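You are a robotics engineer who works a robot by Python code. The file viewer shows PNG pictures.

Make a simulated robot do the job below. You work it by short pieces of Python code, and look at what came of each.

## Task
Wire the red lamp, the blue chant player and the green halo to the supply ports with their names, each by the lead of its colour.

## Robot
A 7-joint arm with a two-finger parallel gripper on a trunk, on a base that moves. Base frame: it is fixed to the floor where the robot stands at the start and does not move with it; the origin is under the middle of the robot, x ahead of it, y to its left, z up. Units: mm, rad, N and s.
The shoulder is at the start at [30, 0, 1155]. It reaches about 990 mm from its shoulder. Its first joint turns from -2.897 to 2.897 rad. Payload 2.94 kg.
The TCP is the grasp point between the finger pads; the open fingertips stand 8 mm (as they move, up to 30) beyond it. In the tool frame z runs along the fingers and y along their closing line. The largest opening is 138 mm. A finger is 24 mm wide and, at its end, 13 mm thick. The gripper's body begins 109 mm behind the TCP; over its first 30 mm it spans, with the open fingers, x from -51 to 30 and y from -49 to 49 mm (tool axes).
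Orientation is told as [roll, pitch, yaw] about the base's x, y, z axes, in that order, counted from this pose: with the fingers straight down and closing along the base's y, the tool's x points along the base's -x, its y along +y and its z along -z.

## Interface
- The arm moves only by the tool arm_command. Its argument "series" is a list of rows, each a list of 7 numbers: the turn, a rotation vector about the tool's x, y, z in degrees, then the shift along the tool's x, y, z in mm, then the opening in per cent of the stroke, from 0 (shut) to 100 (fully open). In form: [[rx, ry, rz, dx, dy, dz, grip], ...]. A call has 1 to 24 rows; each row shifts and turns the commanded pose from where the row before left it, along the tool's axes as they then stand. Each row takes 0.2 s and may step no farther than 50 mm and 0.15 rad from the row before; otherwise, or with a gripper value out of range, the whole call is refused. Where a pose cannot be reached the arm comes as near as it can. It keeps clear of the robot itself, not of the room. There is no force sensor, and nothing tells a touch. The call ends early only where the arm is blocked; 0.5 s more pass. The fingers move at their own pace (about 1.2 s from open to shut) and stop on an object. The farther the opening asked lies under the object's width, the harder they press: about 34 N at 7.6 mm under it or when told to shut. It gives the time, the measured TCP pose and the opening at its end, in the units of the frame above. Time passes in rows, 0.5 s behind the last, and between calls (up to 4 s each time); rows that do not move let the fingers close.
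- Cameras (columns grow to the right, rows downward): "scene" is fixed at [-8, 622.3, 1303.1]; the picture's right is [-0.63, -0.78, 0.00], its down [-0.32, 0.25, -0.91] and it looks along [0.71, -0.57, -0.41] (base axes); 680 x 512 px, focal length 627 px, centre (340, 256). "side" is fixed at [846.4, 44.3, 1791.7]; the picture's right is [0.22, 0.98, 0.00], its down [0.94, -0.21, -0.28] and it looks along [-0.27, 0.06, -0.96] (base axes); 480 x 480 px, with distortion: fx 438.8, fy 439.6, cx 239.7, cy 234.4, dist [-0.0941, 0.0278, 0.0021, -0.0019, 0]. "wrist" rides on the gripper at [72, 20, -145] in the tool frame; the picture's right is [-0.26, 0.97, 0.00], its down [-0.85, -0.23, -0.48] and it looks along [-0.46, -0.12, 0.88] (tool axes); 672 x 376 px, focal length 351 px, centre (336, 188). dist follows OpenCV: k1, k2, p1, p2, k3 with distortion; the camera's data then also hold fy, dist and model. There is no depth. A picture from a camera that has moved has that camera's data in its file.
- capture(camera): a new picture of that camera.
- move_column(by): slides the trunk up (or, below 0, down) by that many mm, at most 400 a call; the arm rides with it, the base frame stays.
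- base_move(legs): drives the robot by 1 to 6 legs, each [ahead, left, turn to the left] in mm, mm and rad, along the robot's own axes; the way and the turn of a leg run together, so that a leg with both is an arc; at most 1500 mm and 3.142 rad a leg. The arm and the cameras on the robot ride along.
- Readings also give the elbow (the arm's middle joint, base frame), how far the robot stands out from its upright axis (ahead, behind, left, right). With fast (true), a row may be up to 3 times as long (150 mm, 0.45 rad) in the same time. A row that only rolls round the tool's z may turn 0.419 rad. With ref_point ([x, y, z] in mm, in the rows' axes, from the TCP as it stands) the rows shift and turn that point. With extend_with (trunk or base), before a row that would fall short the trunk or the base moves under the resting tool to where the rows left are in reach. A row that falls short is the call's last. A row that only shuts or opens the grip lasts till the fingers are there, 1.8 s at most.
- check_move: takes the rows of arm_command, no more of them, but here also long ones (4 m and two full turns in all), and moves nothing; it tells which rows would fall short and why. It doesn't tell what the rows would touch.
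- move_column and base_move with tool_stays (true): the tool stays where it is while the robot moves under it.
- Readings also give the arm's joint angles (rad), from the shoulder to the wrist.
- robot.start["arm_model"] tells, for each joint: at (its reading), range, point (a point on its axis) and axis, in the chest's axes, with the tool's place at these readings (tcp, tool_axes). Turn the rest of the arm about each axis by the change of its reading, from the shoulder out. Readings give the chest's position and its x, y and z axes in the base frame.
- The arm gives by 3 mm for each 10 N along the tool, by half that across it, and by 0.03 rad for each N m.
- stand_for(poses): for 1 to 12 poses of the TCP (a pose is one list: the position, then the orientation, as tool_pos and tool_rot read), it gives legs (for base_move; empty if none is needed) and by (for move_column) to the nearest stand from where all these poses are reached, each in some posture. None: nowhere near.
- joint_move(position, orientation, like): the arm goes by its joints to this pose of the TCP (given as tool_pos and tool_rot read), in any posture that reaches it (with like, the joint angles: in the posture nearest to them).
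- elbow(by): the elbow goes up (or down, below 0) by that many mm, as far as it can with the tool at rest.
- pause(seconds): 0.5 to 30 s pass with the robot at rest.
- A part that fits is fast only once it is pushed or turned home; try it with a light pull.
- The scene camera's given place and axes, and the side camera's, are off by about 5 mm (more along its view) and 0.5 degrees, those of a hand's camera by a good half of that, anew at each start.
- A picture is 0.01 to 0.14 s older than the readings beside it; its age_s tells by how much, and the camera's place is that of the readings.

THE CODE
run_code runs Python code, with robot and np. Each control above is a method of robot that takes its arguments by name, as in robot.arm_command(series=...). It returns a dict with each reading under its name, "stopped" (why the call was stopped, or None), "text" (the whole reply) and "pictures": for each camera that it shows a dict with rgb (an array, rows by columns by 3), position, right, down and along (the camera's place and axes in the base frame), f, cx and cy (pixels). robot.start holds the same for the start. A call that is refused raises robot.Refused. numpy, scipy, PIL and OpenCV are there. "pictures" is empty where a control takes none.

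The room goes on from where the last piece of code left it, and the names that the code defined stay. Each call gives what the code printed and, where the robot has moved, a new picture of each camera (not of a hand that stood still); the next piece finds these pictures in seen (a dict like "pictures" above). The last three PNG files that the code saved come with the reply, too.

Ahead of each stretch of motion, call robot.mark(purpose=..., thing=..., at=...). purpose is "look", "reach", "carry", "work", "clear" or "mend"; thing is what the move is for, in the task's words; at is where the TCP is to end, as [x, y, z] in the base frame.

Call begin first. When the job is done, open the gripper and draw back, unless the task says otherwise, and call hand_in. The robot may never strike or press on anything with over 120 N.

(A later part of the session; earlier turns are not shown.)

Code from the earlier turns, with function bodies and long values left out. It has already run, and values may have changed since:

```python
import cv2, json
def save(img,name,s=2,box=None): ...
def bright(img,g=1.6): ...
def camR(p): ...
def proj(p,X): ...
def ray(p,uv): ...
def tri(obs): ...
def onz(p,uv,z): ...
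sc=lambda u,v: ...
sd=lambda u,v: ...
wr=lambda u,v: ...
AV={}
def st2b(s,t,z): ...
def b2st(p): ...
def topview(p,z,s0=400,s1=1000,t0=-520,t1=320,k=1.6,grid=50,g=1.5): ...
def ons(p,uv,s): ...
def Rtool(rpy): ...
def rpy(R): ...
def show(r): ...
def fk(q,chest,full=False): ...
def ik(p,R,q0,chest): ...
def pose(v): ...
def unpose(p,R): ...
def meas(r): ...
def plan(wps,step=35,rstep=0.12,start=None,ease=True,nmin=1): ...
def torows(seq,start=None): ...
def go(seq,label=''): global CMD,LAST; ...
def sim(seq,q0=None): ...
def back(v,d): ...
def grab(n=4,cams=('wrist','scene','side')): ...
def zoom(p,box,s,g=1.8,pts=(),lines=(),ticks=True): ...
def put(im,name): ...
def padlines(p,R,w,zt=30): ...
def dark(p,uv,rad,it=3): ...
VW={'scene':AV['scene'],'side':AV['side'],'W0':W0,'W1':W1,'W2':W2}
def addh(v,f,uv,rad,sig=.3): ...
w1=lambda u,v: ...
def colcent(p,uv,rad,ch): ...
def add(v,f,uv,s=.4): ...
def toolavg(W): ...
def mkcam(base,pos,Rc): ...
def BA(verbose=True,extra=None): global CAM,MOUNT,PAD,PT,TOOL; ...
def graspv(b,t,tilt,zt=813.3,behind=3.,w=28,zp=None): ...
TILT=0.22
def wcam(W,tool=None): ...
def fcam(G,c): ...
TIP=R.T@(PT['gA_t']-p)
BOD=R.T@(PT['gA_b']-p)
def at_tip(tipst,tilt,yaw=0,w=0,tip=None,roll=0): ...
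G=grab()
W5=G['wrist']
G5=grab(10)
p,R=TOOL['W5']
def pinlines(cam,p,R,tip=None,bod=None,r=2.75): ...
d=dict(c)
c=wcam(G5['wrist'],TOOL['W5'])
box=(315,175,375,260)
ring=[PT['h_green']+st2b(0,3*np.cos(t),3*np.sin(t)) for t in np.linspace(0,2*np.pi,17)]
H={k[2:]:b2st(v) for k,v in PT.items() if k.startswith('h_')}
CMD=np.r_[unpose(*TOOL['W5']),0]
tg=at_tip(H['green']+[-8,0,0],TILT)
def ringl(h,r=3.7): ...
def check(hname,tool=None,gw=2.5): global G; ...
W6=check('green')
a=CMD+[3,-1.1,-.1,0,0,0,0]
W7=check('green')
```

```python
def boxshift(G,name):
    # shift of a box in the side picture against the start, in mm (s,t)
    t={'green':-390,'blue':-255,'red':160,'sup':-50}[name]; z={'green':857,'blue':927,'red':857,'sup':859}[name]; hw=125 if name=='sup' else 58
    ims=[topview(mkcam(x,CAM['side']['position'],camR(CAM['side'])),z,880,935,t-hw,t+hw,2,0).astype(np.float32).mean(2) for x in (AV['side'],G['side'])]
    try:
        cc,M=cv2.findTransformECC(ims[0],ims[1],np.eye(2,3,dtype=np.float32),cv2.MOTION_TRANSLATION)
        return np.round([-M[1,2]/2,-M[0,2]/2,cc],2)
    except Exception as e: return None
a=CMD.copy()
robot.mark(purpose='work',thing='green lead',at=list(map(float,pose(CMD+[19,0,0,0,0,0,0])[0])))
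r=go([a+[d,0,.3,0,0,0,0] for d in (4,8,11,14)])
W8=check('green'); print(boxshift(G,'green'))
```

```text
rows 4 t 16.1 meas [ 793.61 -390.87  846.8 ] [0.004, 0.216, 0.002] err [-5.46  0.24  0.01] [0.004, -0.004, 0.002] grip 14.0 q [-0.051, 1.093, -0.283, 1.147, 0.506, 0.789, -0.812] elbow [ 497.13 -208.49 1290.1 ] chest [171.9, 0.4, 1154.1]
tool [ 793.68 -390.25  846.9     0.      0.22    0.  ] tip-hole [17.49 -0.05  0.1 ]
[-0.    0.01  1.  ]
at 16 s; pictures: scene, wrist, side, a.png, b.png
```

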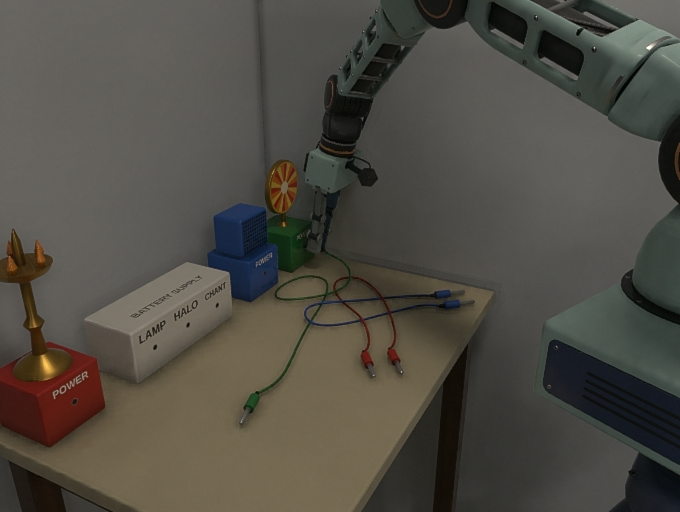

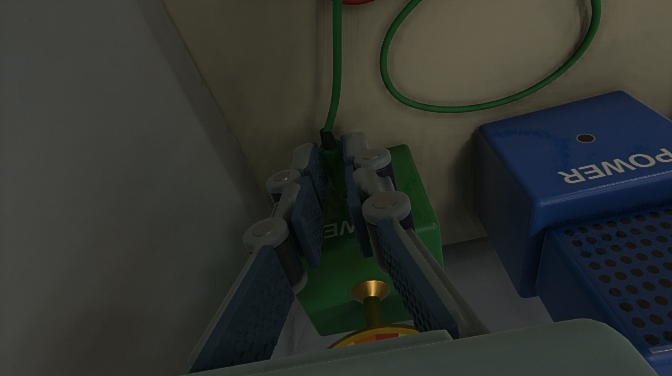

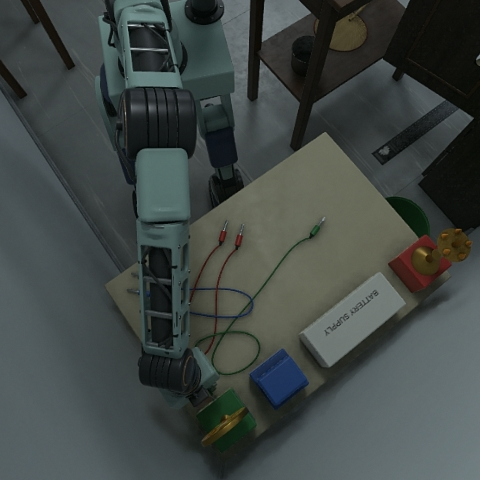

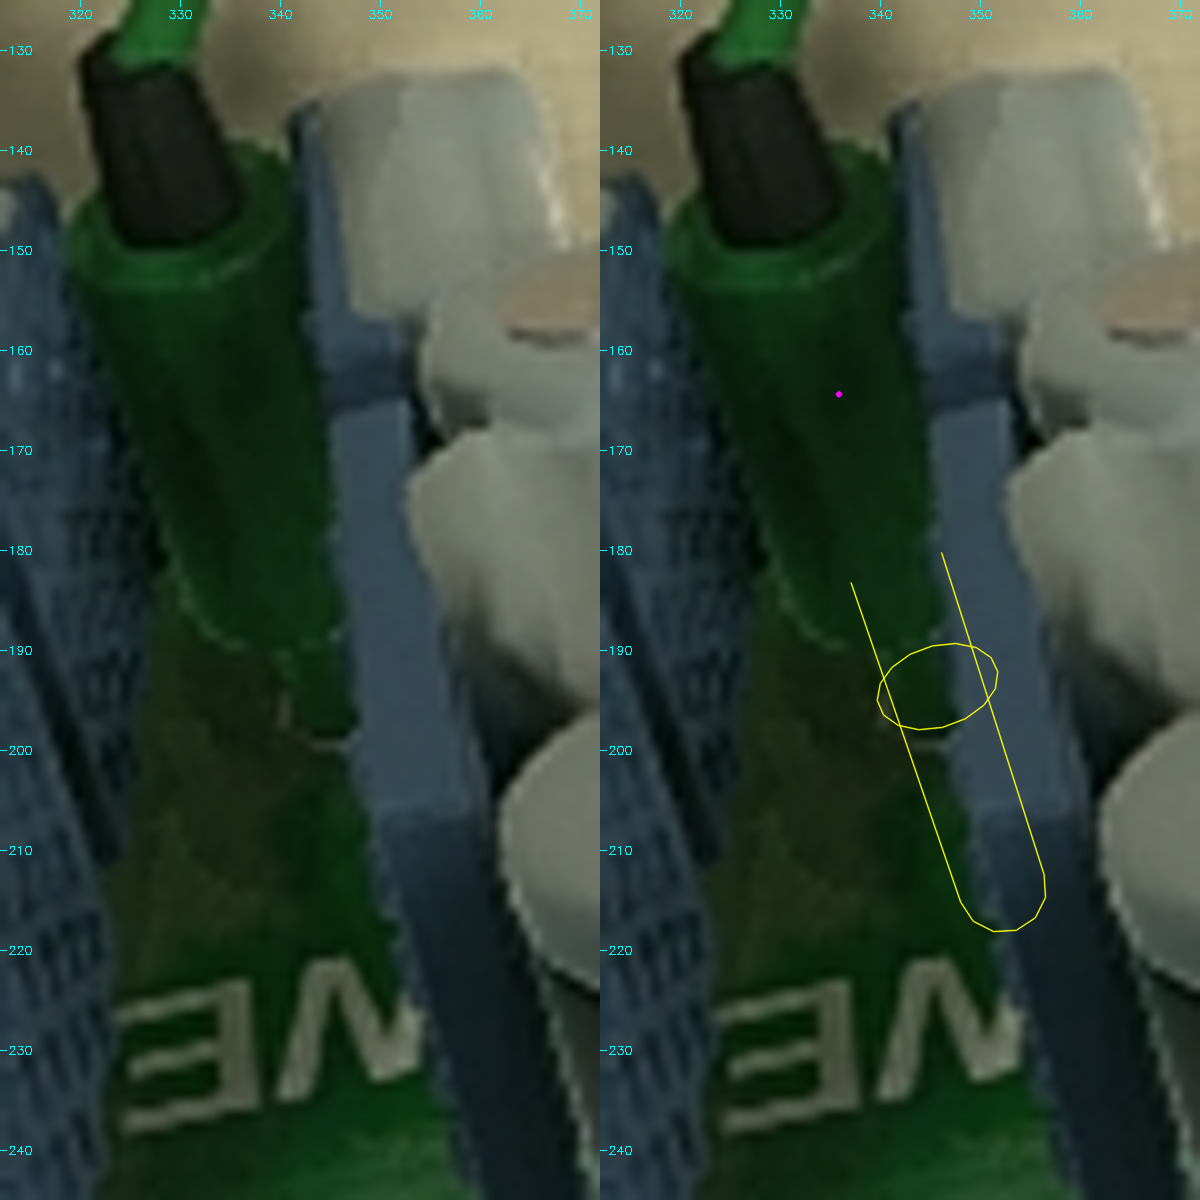

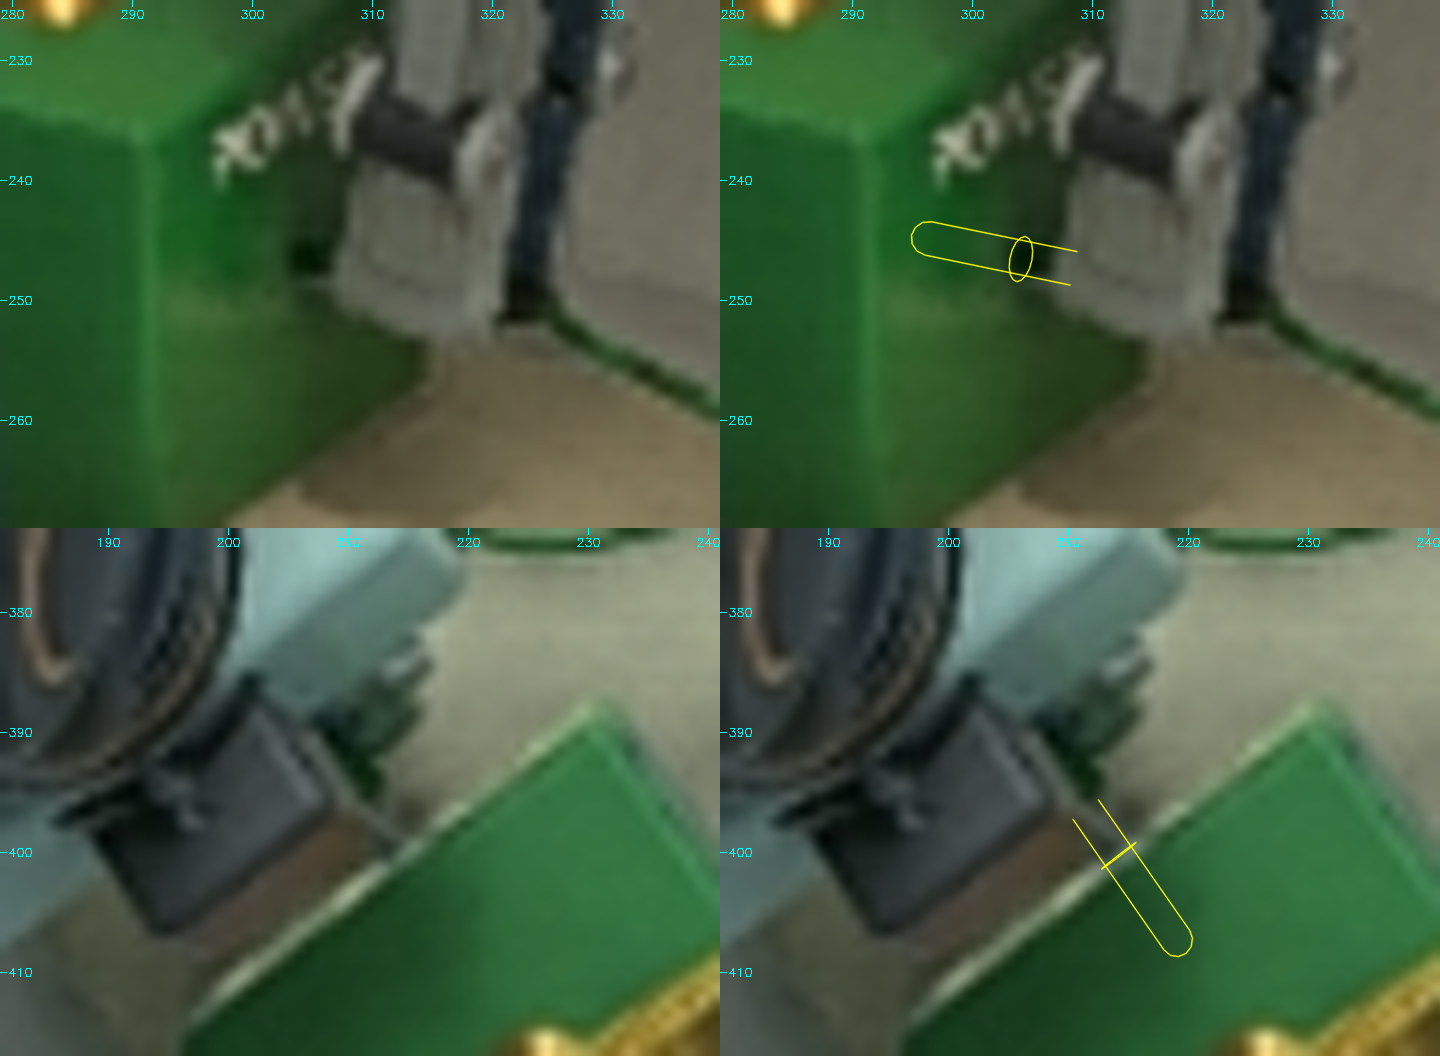

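```python
a=CMD.copy()
r=go([a+[d,0,0,0,0,0,0] for d in (2,4,5)])
W9=check('green'); print(boxshift(G,'green'), r['text'])
```

```text
rows 3 t 17.0 meas [ 799.52 -390.84  846.2 ] [0.003, 0.212, 0.002] err [-4.55  0.26 -0.59] [0.003, -0.008, 0.002] grip 14.0 q [-0.054, 1.108, -0.286, 1.115, 0.503, 0.805, -0.798] elbow [ 498.27 -209.87 1286.  ] chest [172.2, 0.5, 1154.1]
tool [ 799.14 -390.6   846.22    0.      0.21    0.  ] tip-hole [22.85 -0.37 -0.76]
[0. 0. 1.] clock: 17.0
tool_pos: [889.2, -36.2, 846.2]
tool_rot: [0.003, -0.212, 0.416]
grip_width: 14.0
joint angles: [-0.054, 1.108, -0.286, 1.115, 0.503, 0.805, -0.798]
elbow: [540.6, 8.3, 1286.0]
joints allow a turn about the tool's z of: [4.014, -2.793]
trunk travel left (down, up): [-375.0, 79.0]
robot x, y, heading: [171.8, -0.3, 0.001]
stands out: [745.0, 283.0, 283.0, 283.0]
chest position: [172.2, 0.5, 1154.1]
chest axes: [[1.0, 0.0, 0.0009], [0.0, 1.0, 0.0001], [-0.0009, -0.0001, 1.0]]
at 17 s; pictures: scene, wrist, side, a.png, b.png
```

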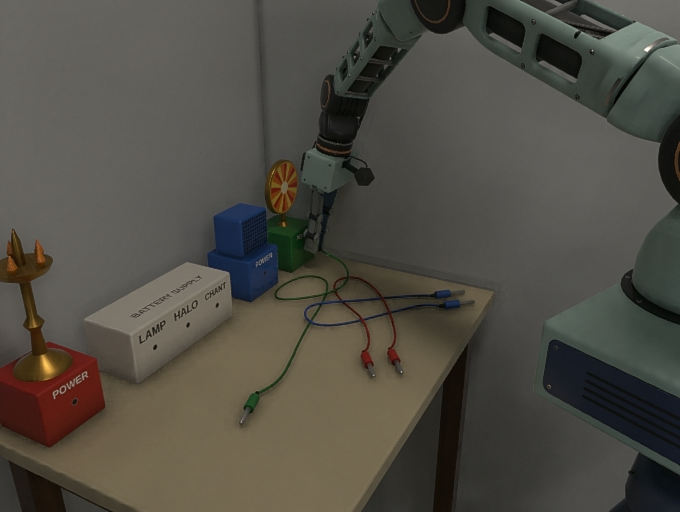

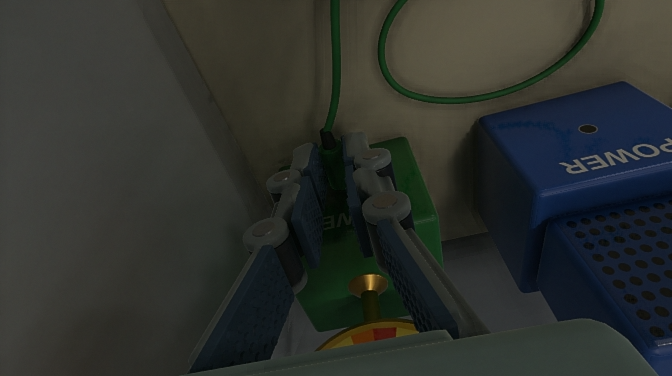

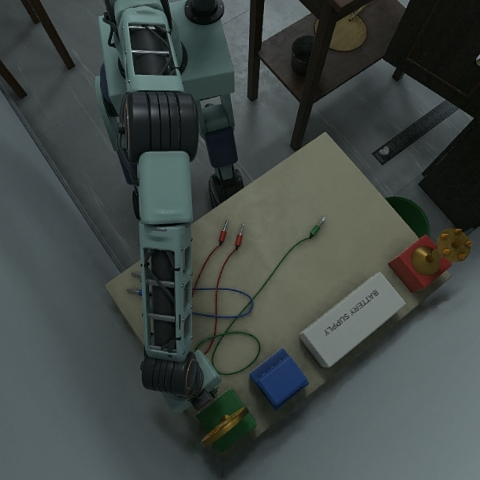

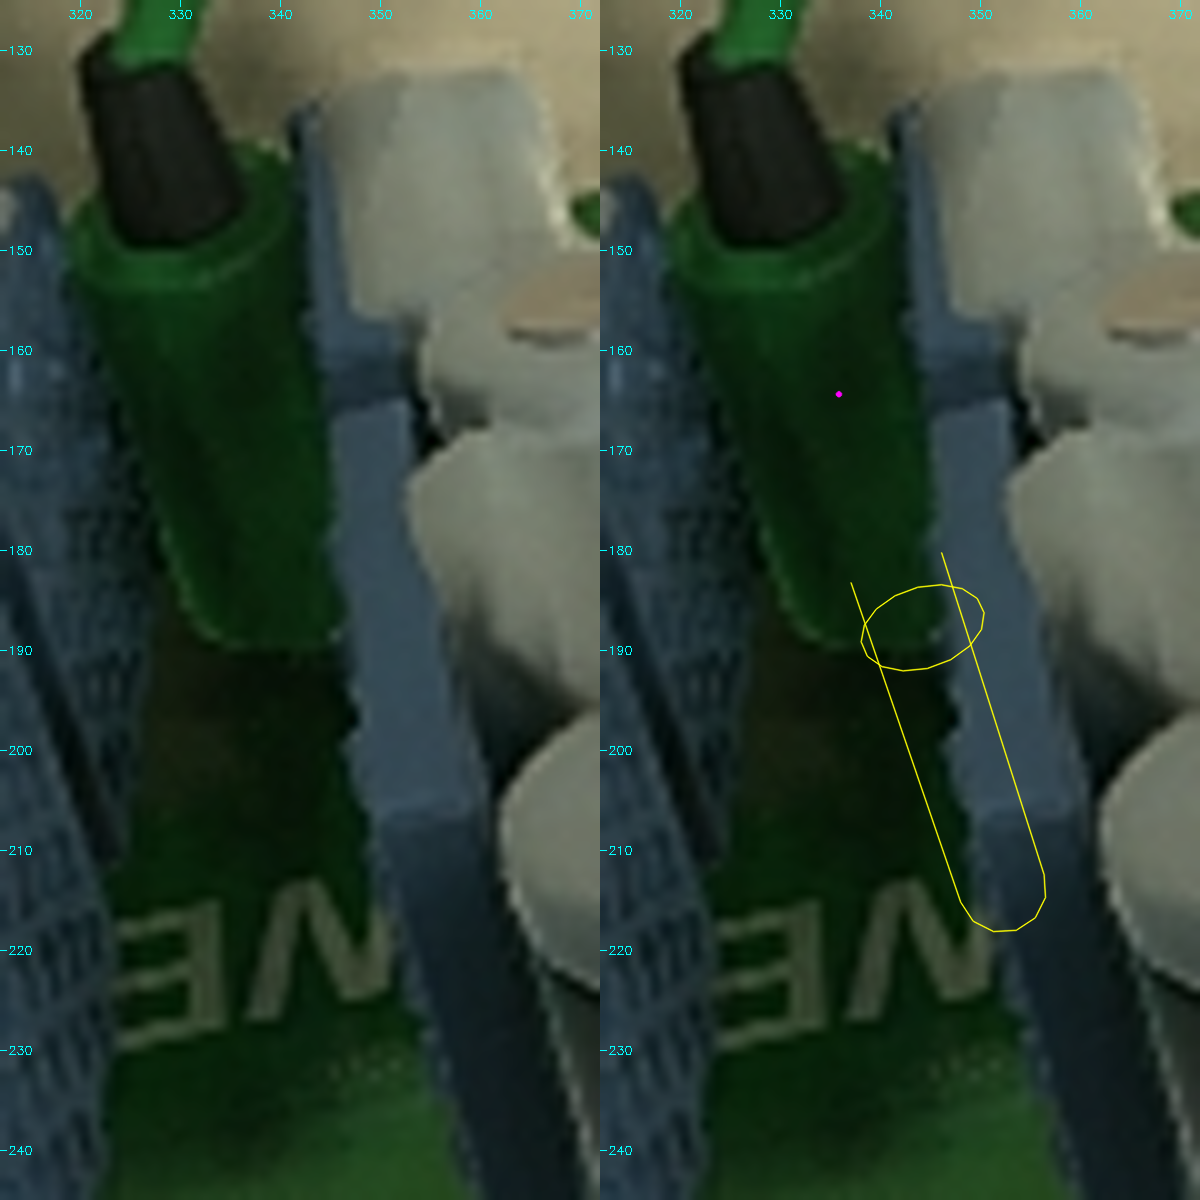

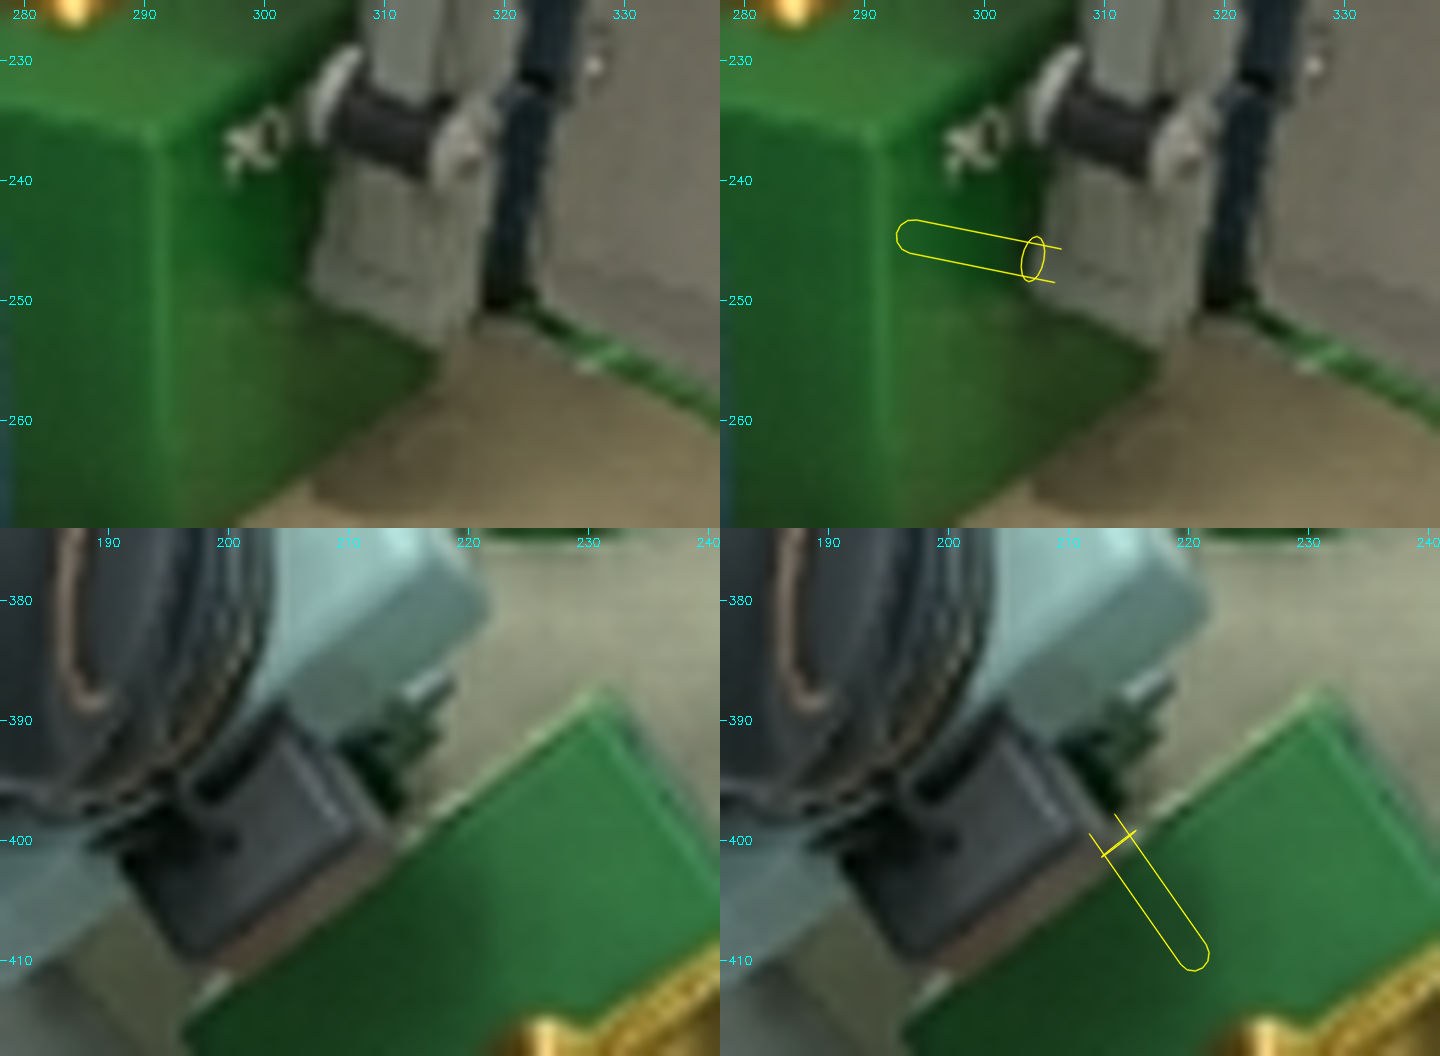

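```python
a=CMD.copy()
robot.mark(purpose='work',thing='green lead',at=list(map(float,st2b(804,-390.5,846.5))))
r=go([a+[d,0,0,0,0,0,0] for d in (3,6,8)])
W10=check('green'); print(boxshift(G,'green'))
```

```text
rows 3 t 17.7 meas [ 803.99 -390.85  845.8 ] [0.007, 0.207, 0.0] err [-8.07  0.26 -0.99] [0.007, -0.013, 0.0] grip 14.0 q [-0.056, 1.127, -0.291, 1.073, 0.497, 0.831, -0.778] elbow [ 498.83 -208.59 1280.  ] chest [171.5, 0.3, 1154.1]
tool [ 803.58 -390.37  846.37    0.01    0.21    0.  ] tip-hole [27.17 -0.11 -0.84]
[-0.01  0.02  1.  ]
at 18 s; pictures: scene, wrist, side, a.png, b.png
```

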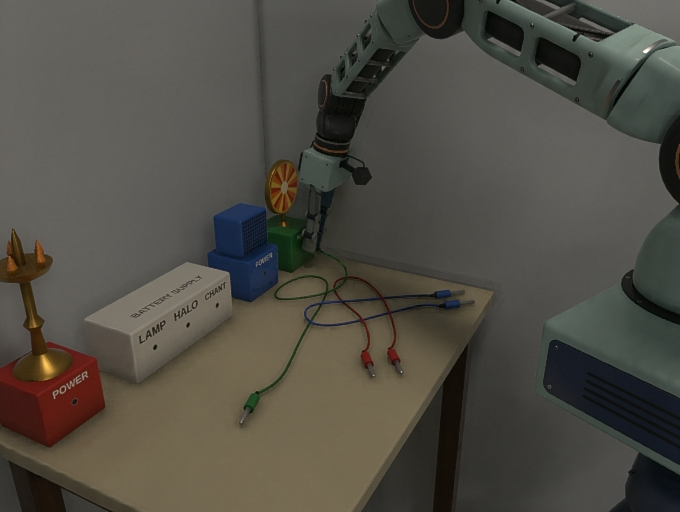

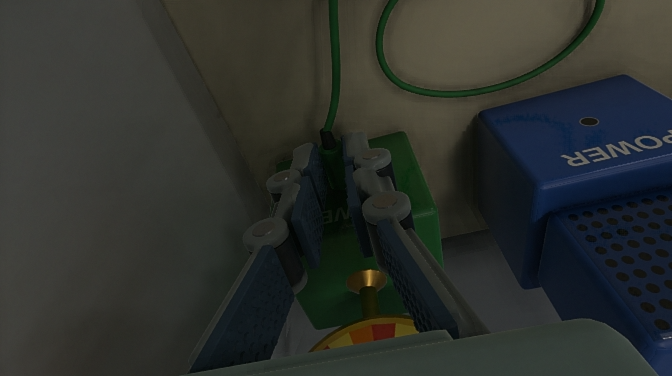

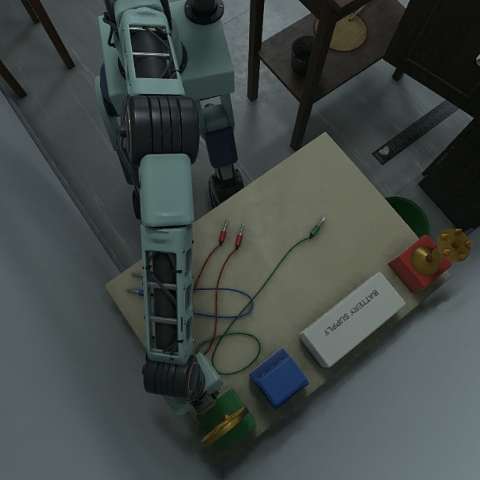

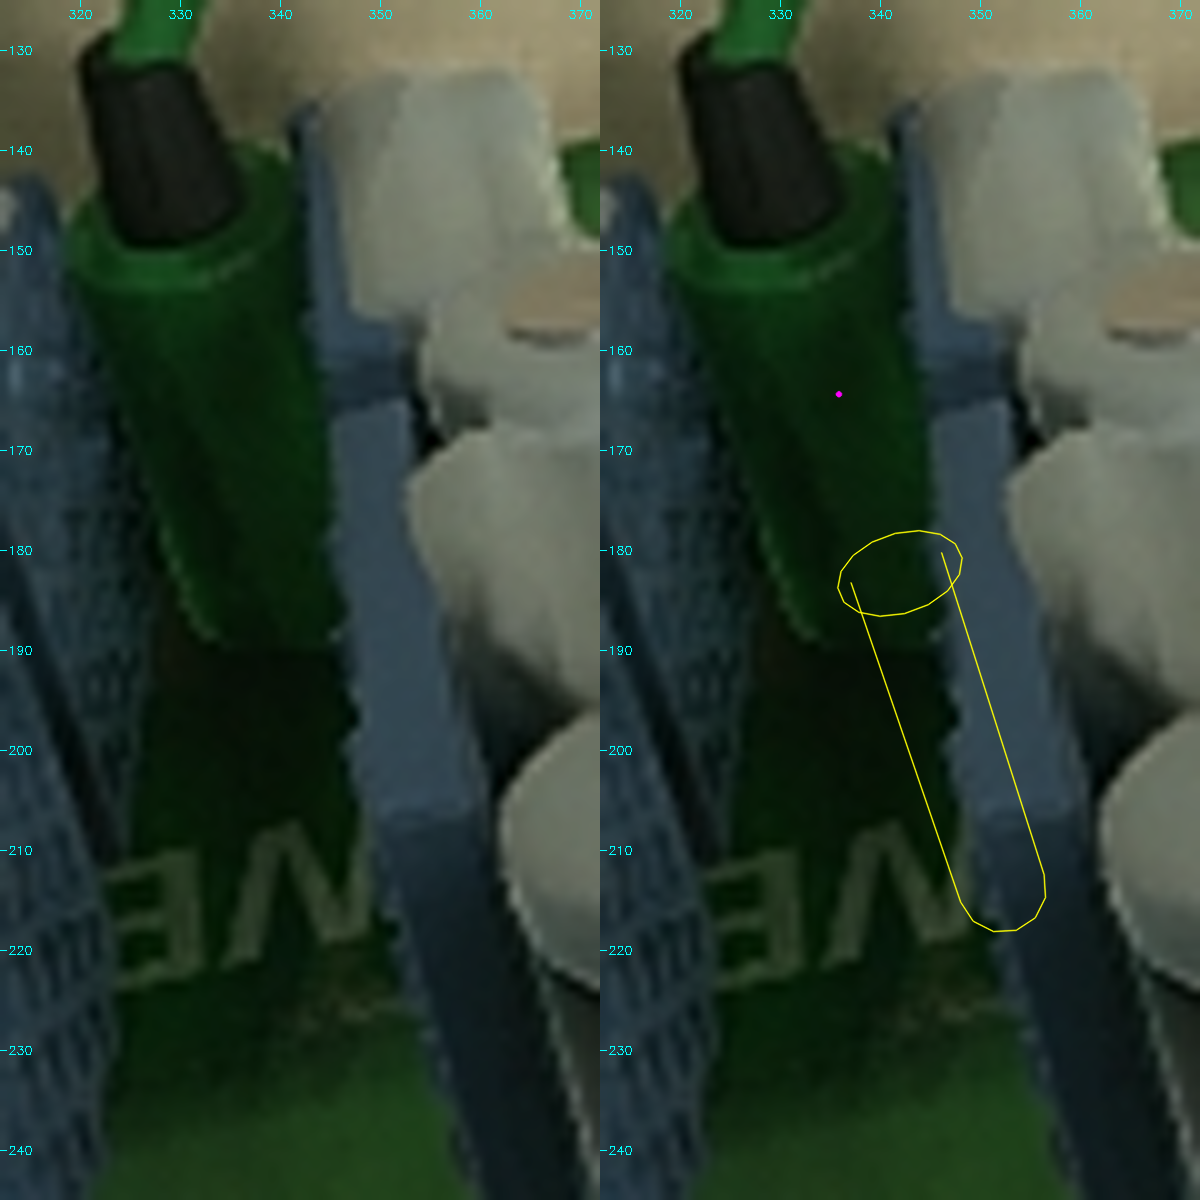

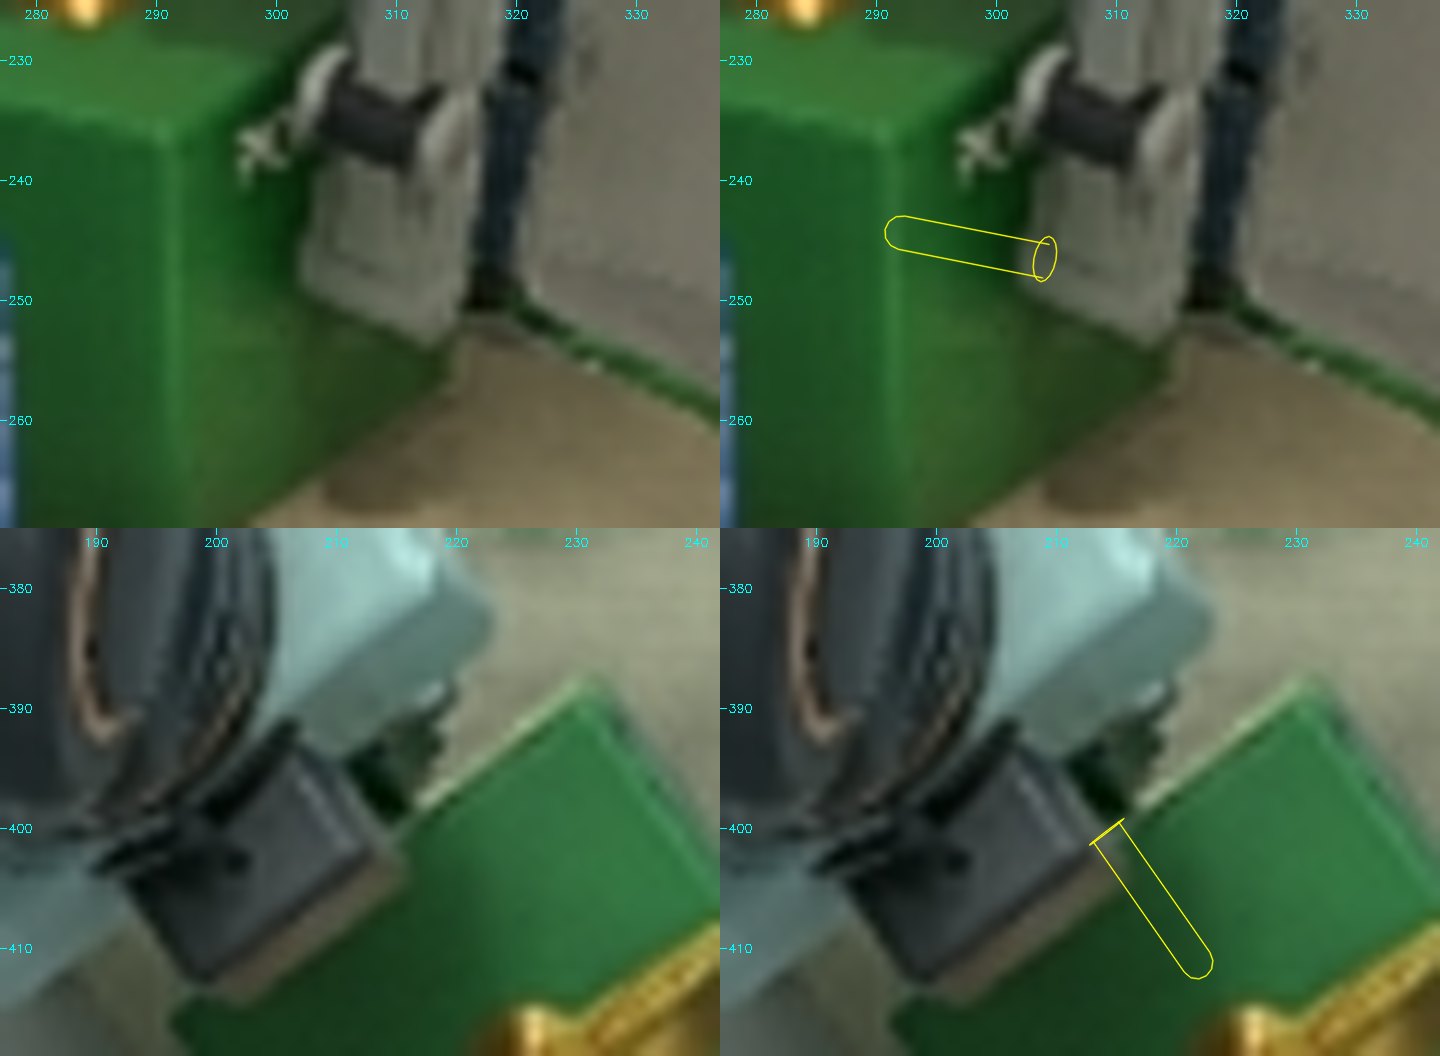

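```python
a=CMD.copy()
robot.mark(purpose='work',thing='green lead',at=list(map(float,st2b(803,-390.5,846.5))))
r=go([a+[d,0,0,0,0,0,0] for d in (-5,-9,-11)])
W11=check('green'); print(boxshift(G,'green'))
for W in (W9,W10,W11): print(dark(W,proj(wcam(W),PT['h_blue']),10),proj(wcam(W),PT['h_blue']))
put(topview(fcam(G,'side'),783,450,900,-470,230,2),'a.png')
```

```text
rows 3 t 18.6 meas [ 804.8 -390.   846.6] [-0.002, 0.228, 0.001] err [ 3.73  1.11 -0.19] [-0.002, 0.008, 0.001] grip 14.0 q [-0.054, 1.101, -0.279, 1.127, 0.508, 0.78, -0.801] elbow [ 497.67 -210.48 1288.6 ] chest [173.8, -0.2, 1154.3]
tool [ 803.76 -389.63  846.36   -0.      0.23    0.  ] tip-hole [27.93  0.36  0.21]
[0.01 0.02 1.  ]
[588.06 128.96] [587.98 129.72]
[589.21 121.58] [588.61 122.39]
[590.33 122.23] [588.55 121.61]
at 19 s; pictures: scene, wrist, side, b.png, a.png
```

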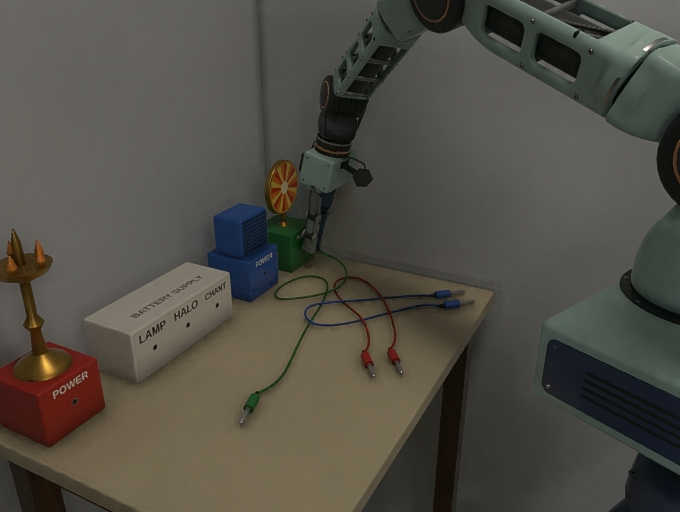

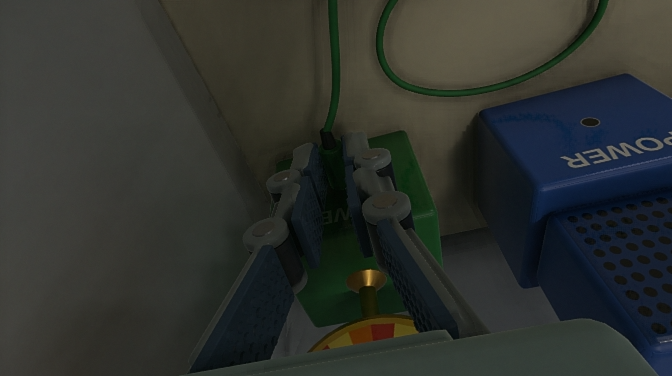

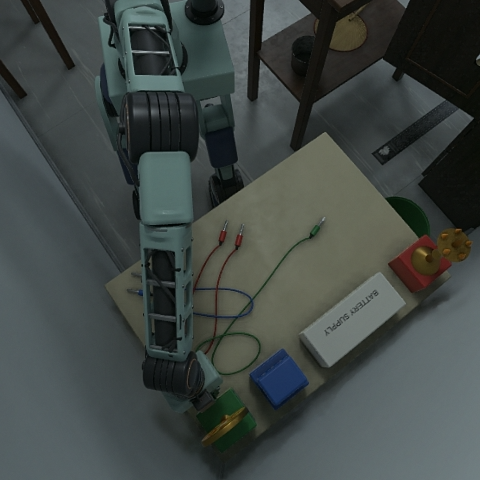

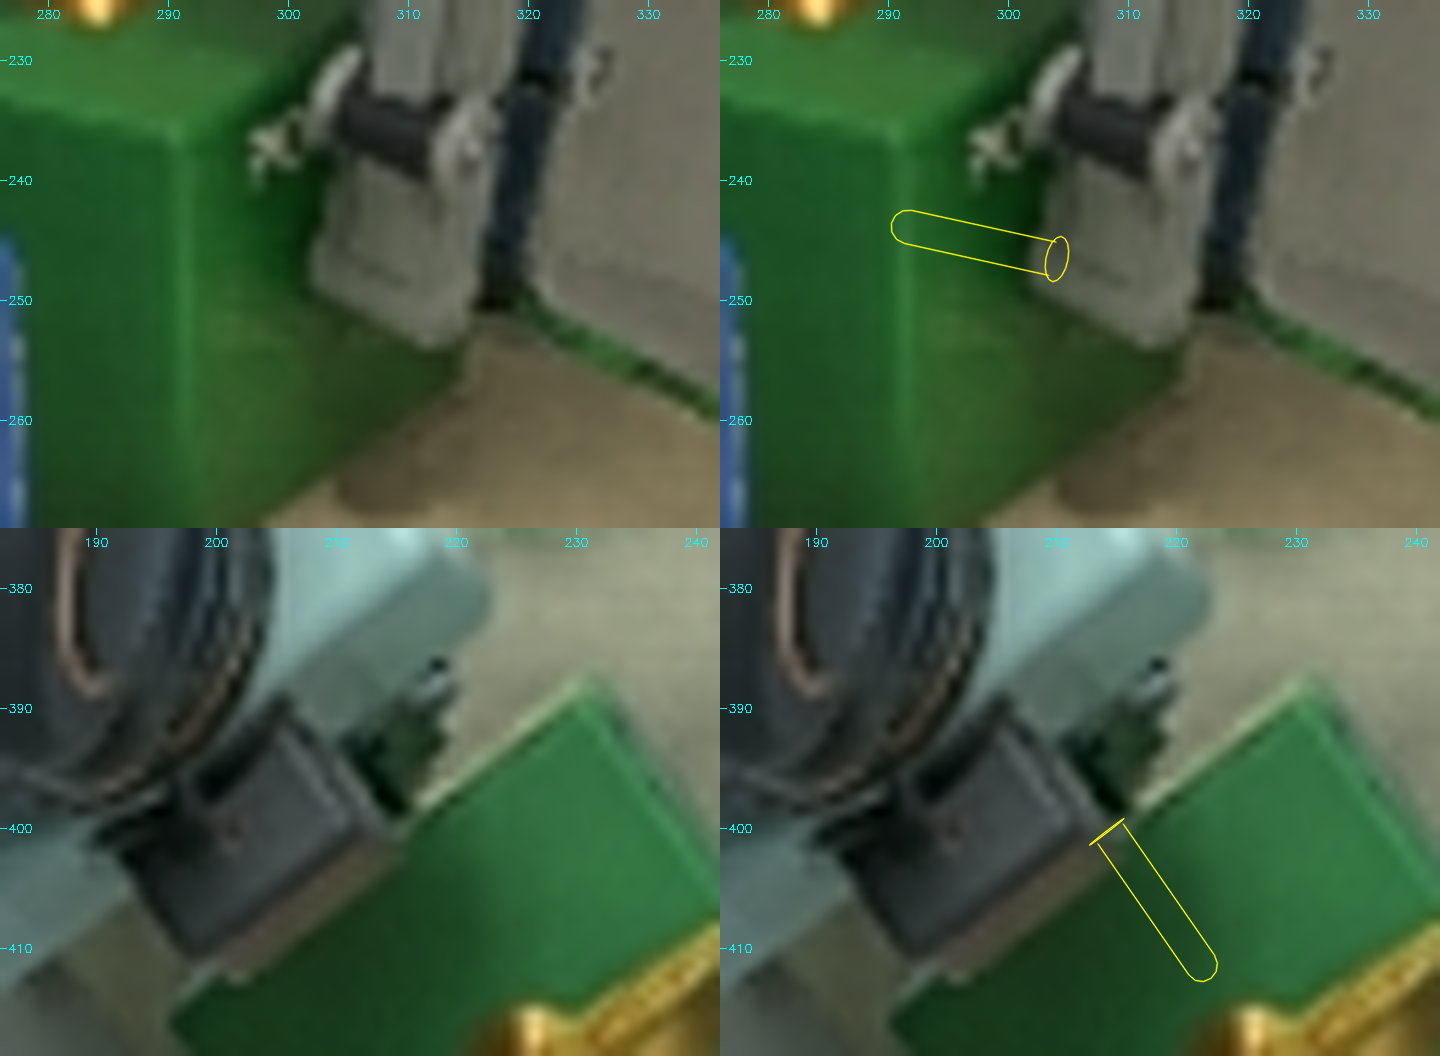

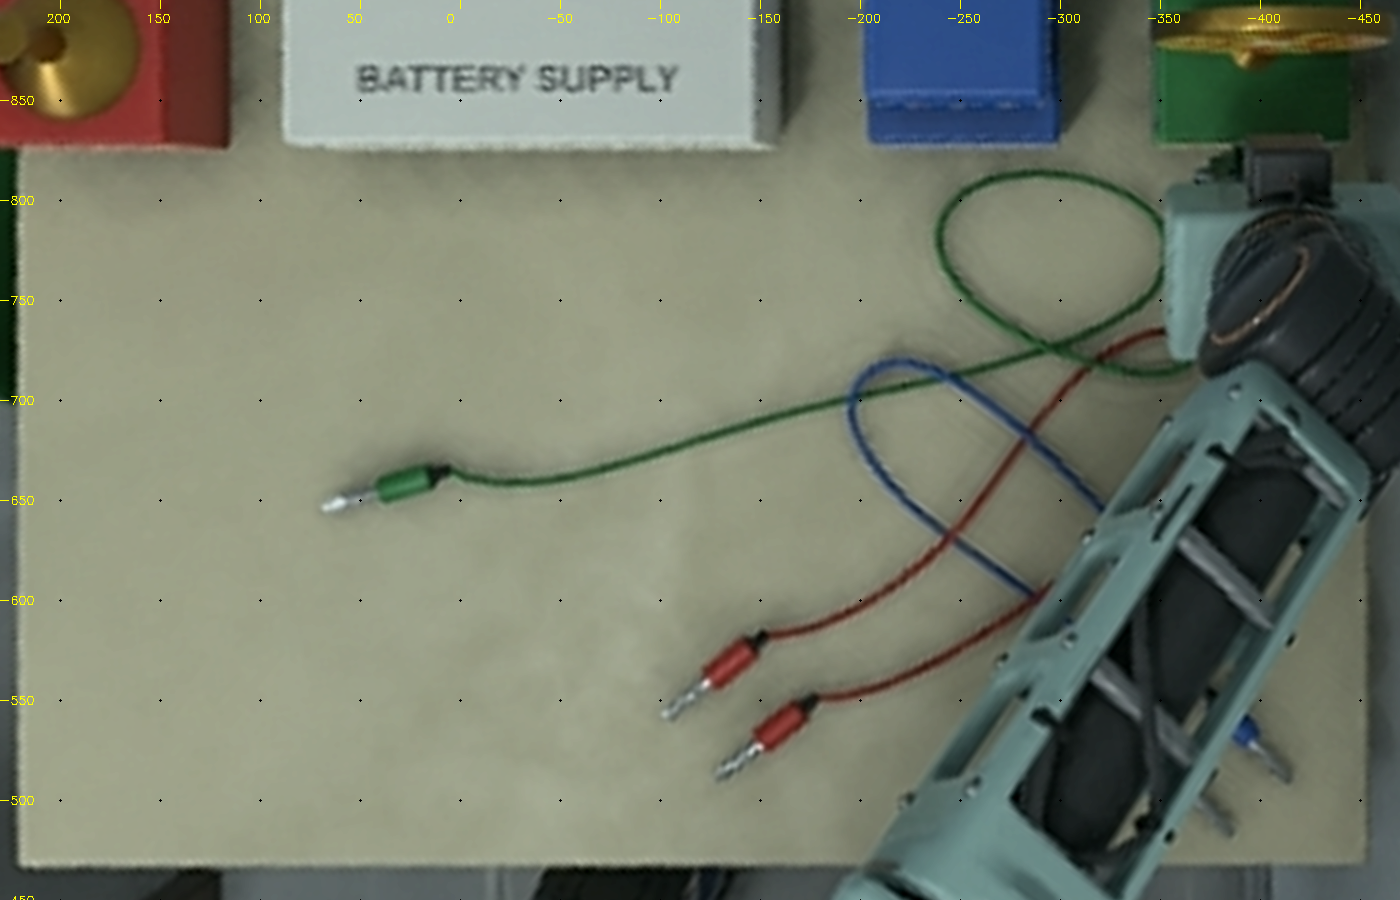

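```python
VW['W6']=W6; VW['W7']=W7
for v in ('W6','W7'): addh(v,'h_blue',proj(wcam(VW[v]),PT['h_blue']),10)
add('W6','h_green',(353.1,222.2),.7)
def release(lag=2.5):
    a=CMD+[lag,0,0,0,0,0,0]; a[6]=28
    return [a,a.copy()]
gr=graspv(PT['gB_b'],PT['gB_t'],TILT); pre=back(gr,42); print(gr)
rel=release(); up=back(rel[-1],45)
robot.mark(purpose='clear',thing='green lead',at=list(map(float,pose(up)[0])))
go(rel+plan([up],start=rel[-1],step=25,ease=False))
G=grab(4); WR1=G['wrist']; GR1=G
put(zoom(wcam(WR1),(270,60,440,240),6,2.5),'a.png')
c=fcam(G,'scene'); put(zoom(c,(280,215,345,275),14,2),'b.png')
```

```text
W6 h_blue [573.95 172.57] [574.63 171.94]
W7 h_blue [581.85 152.17] [583.19 151.32]
[661.21  17.26 813.3    0.     0.22   1.85  28.  ]
 rows 4 t 19.8 meas [ 795.22 -390.92  890.2 ] [0.008, 0.224, -0.003] err [ 1.47  0.19 -0.51] [0.008, 0.004, -0.003] grip 27.6 q [-0.07, 1.018, -0.321, 1.169, 0.524, 0.843, -0.815] elbow [ 484.95 -199.65 1318.9 ] chest [173.4, -0.2, 1154.4]
at 20 s; pictures: scene, wrist, side, a.png, b.png
```

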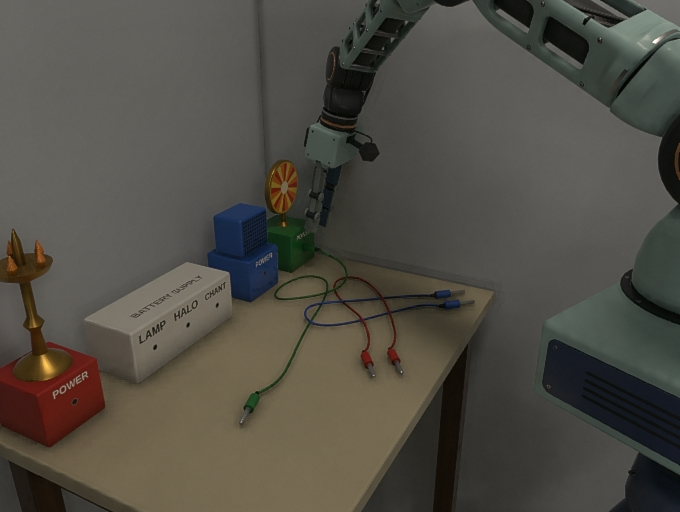

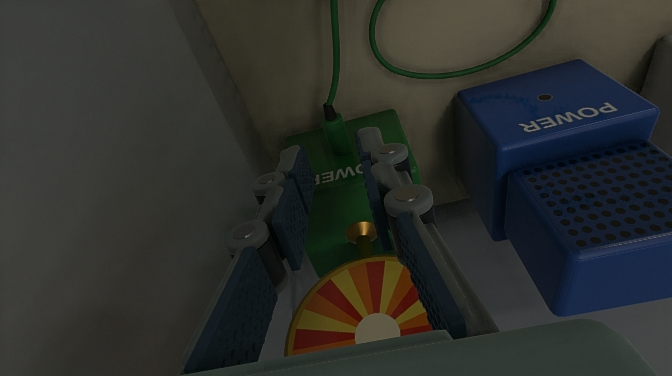

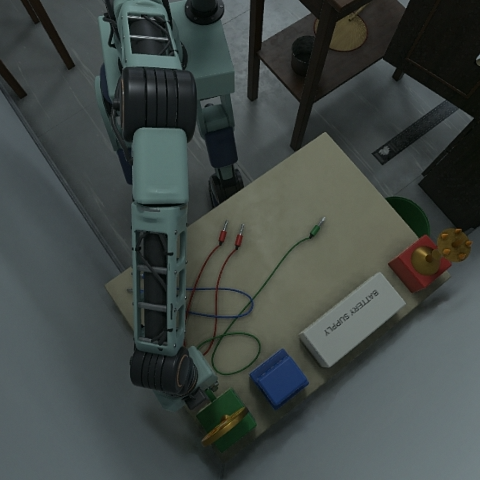

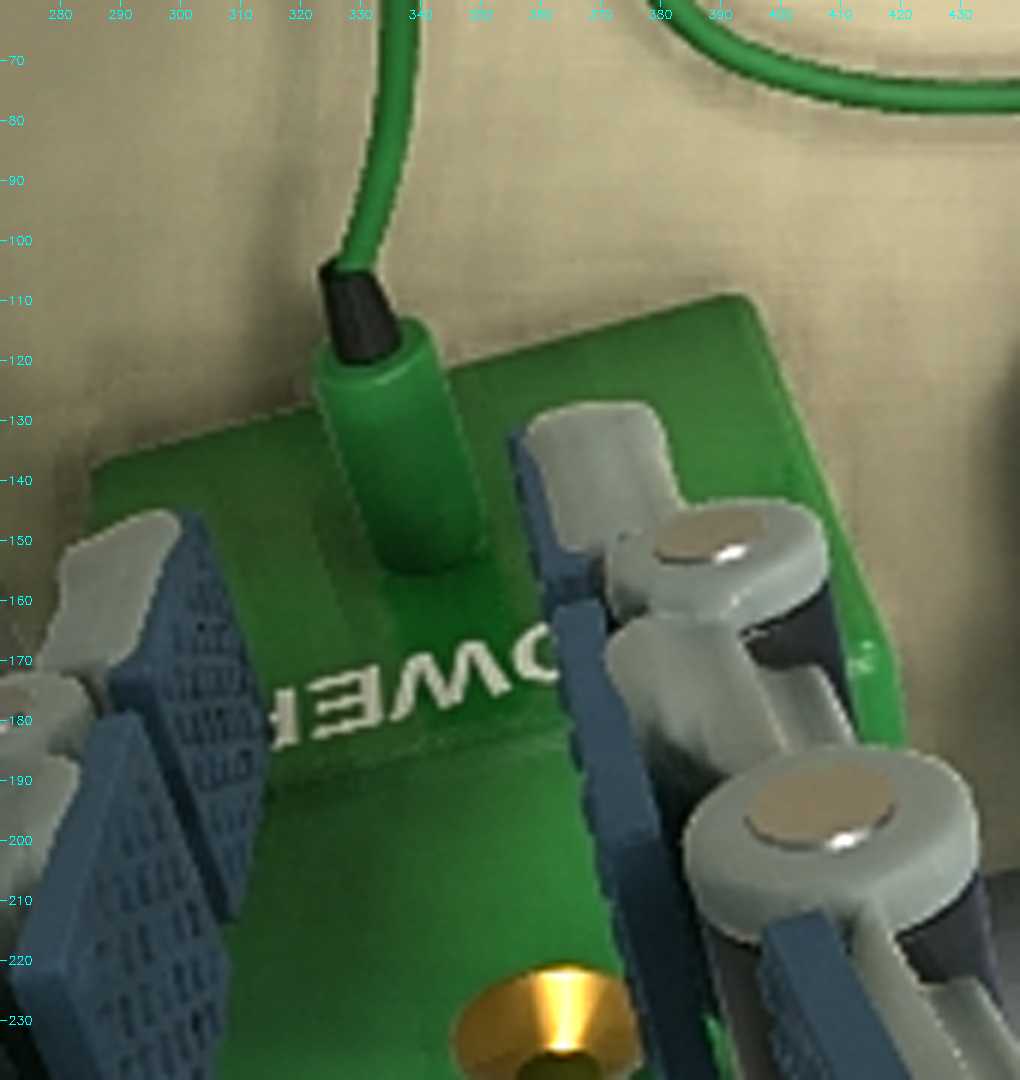

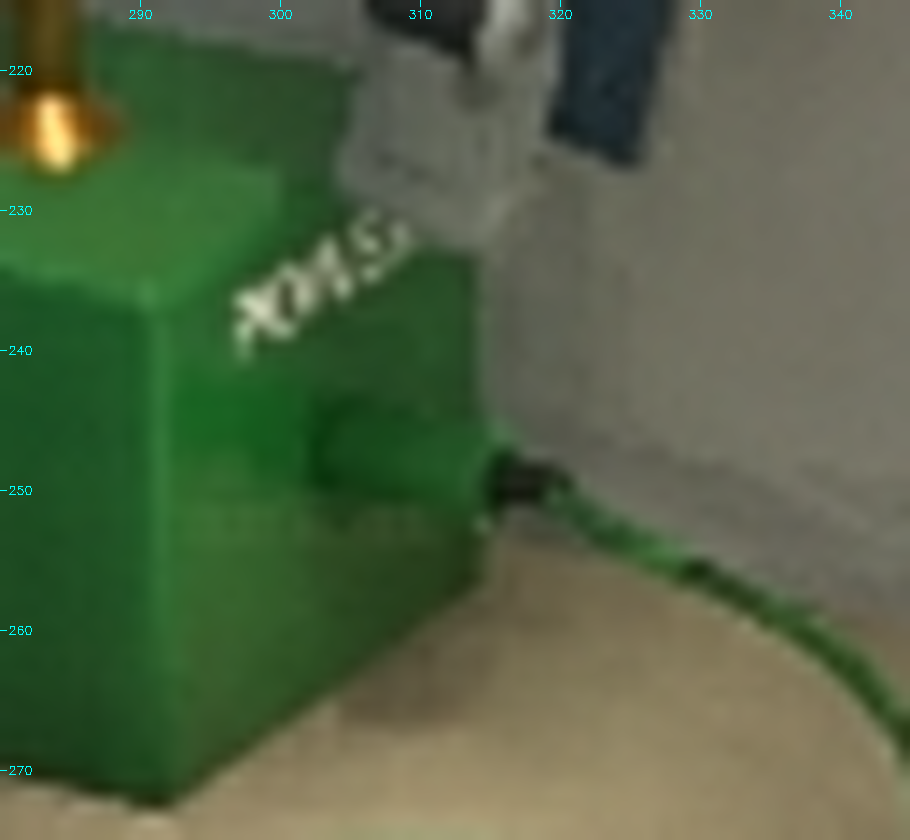

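```python
def rebase(W):
    global CMD
    CMD=np.r_[unpose(*toolavg(W)),CMD[6]]
rebase(WR1)
pre=back(gr,24)
seq=plan([[750,-345,905,0,TILT,.08,28],[690,-160,900,0,TILT,1.05,28],[665,0,862,0,TILT,gr[5]-.03,28],pre],step=40,rstep=.135); print(len(seq)); sim(seq)
robot.mark(purpose='reach',thing='green lead',at=list(map(float,pose(gr)[0])))
go(seq)
G=grab(4); W12=G['wrist']; p,R=toolavg(W12); print(unpose(p,R))
pl=[PT[k] for k in ['gB_t','gB_b']]
put(zoom(wcam(W12),(290,90,400,230),8,2,pts=pl),'a.png')
```

```text
17
q [-0.35  0.81  0.19  1.79  0.14  0.61 -1.91] e 0.0 elbow [ 468.95  -95.17 1379.37] wrist [ 679.31  -44.75 1102.17]
 rows 17 t 23.5 meas [661.74  11.03 834.5 ] [0.009, 0.214, 1.851] err [-0.94 -1.2  -2.22] [0.009, -0.006, -0.004] grip 27.6 q [-0.339, 0.808, 0.199, 1.794, 0.11, 0.606, -1.88] elbow [ 466.57  -96.33 1379.1 ] chest [173.3, -0.5, 1154.3]
[660.27  12.07 834.71   0.01   0.21   1.85]
at 24 s; pictures: scene, wrist, side, a.png
```

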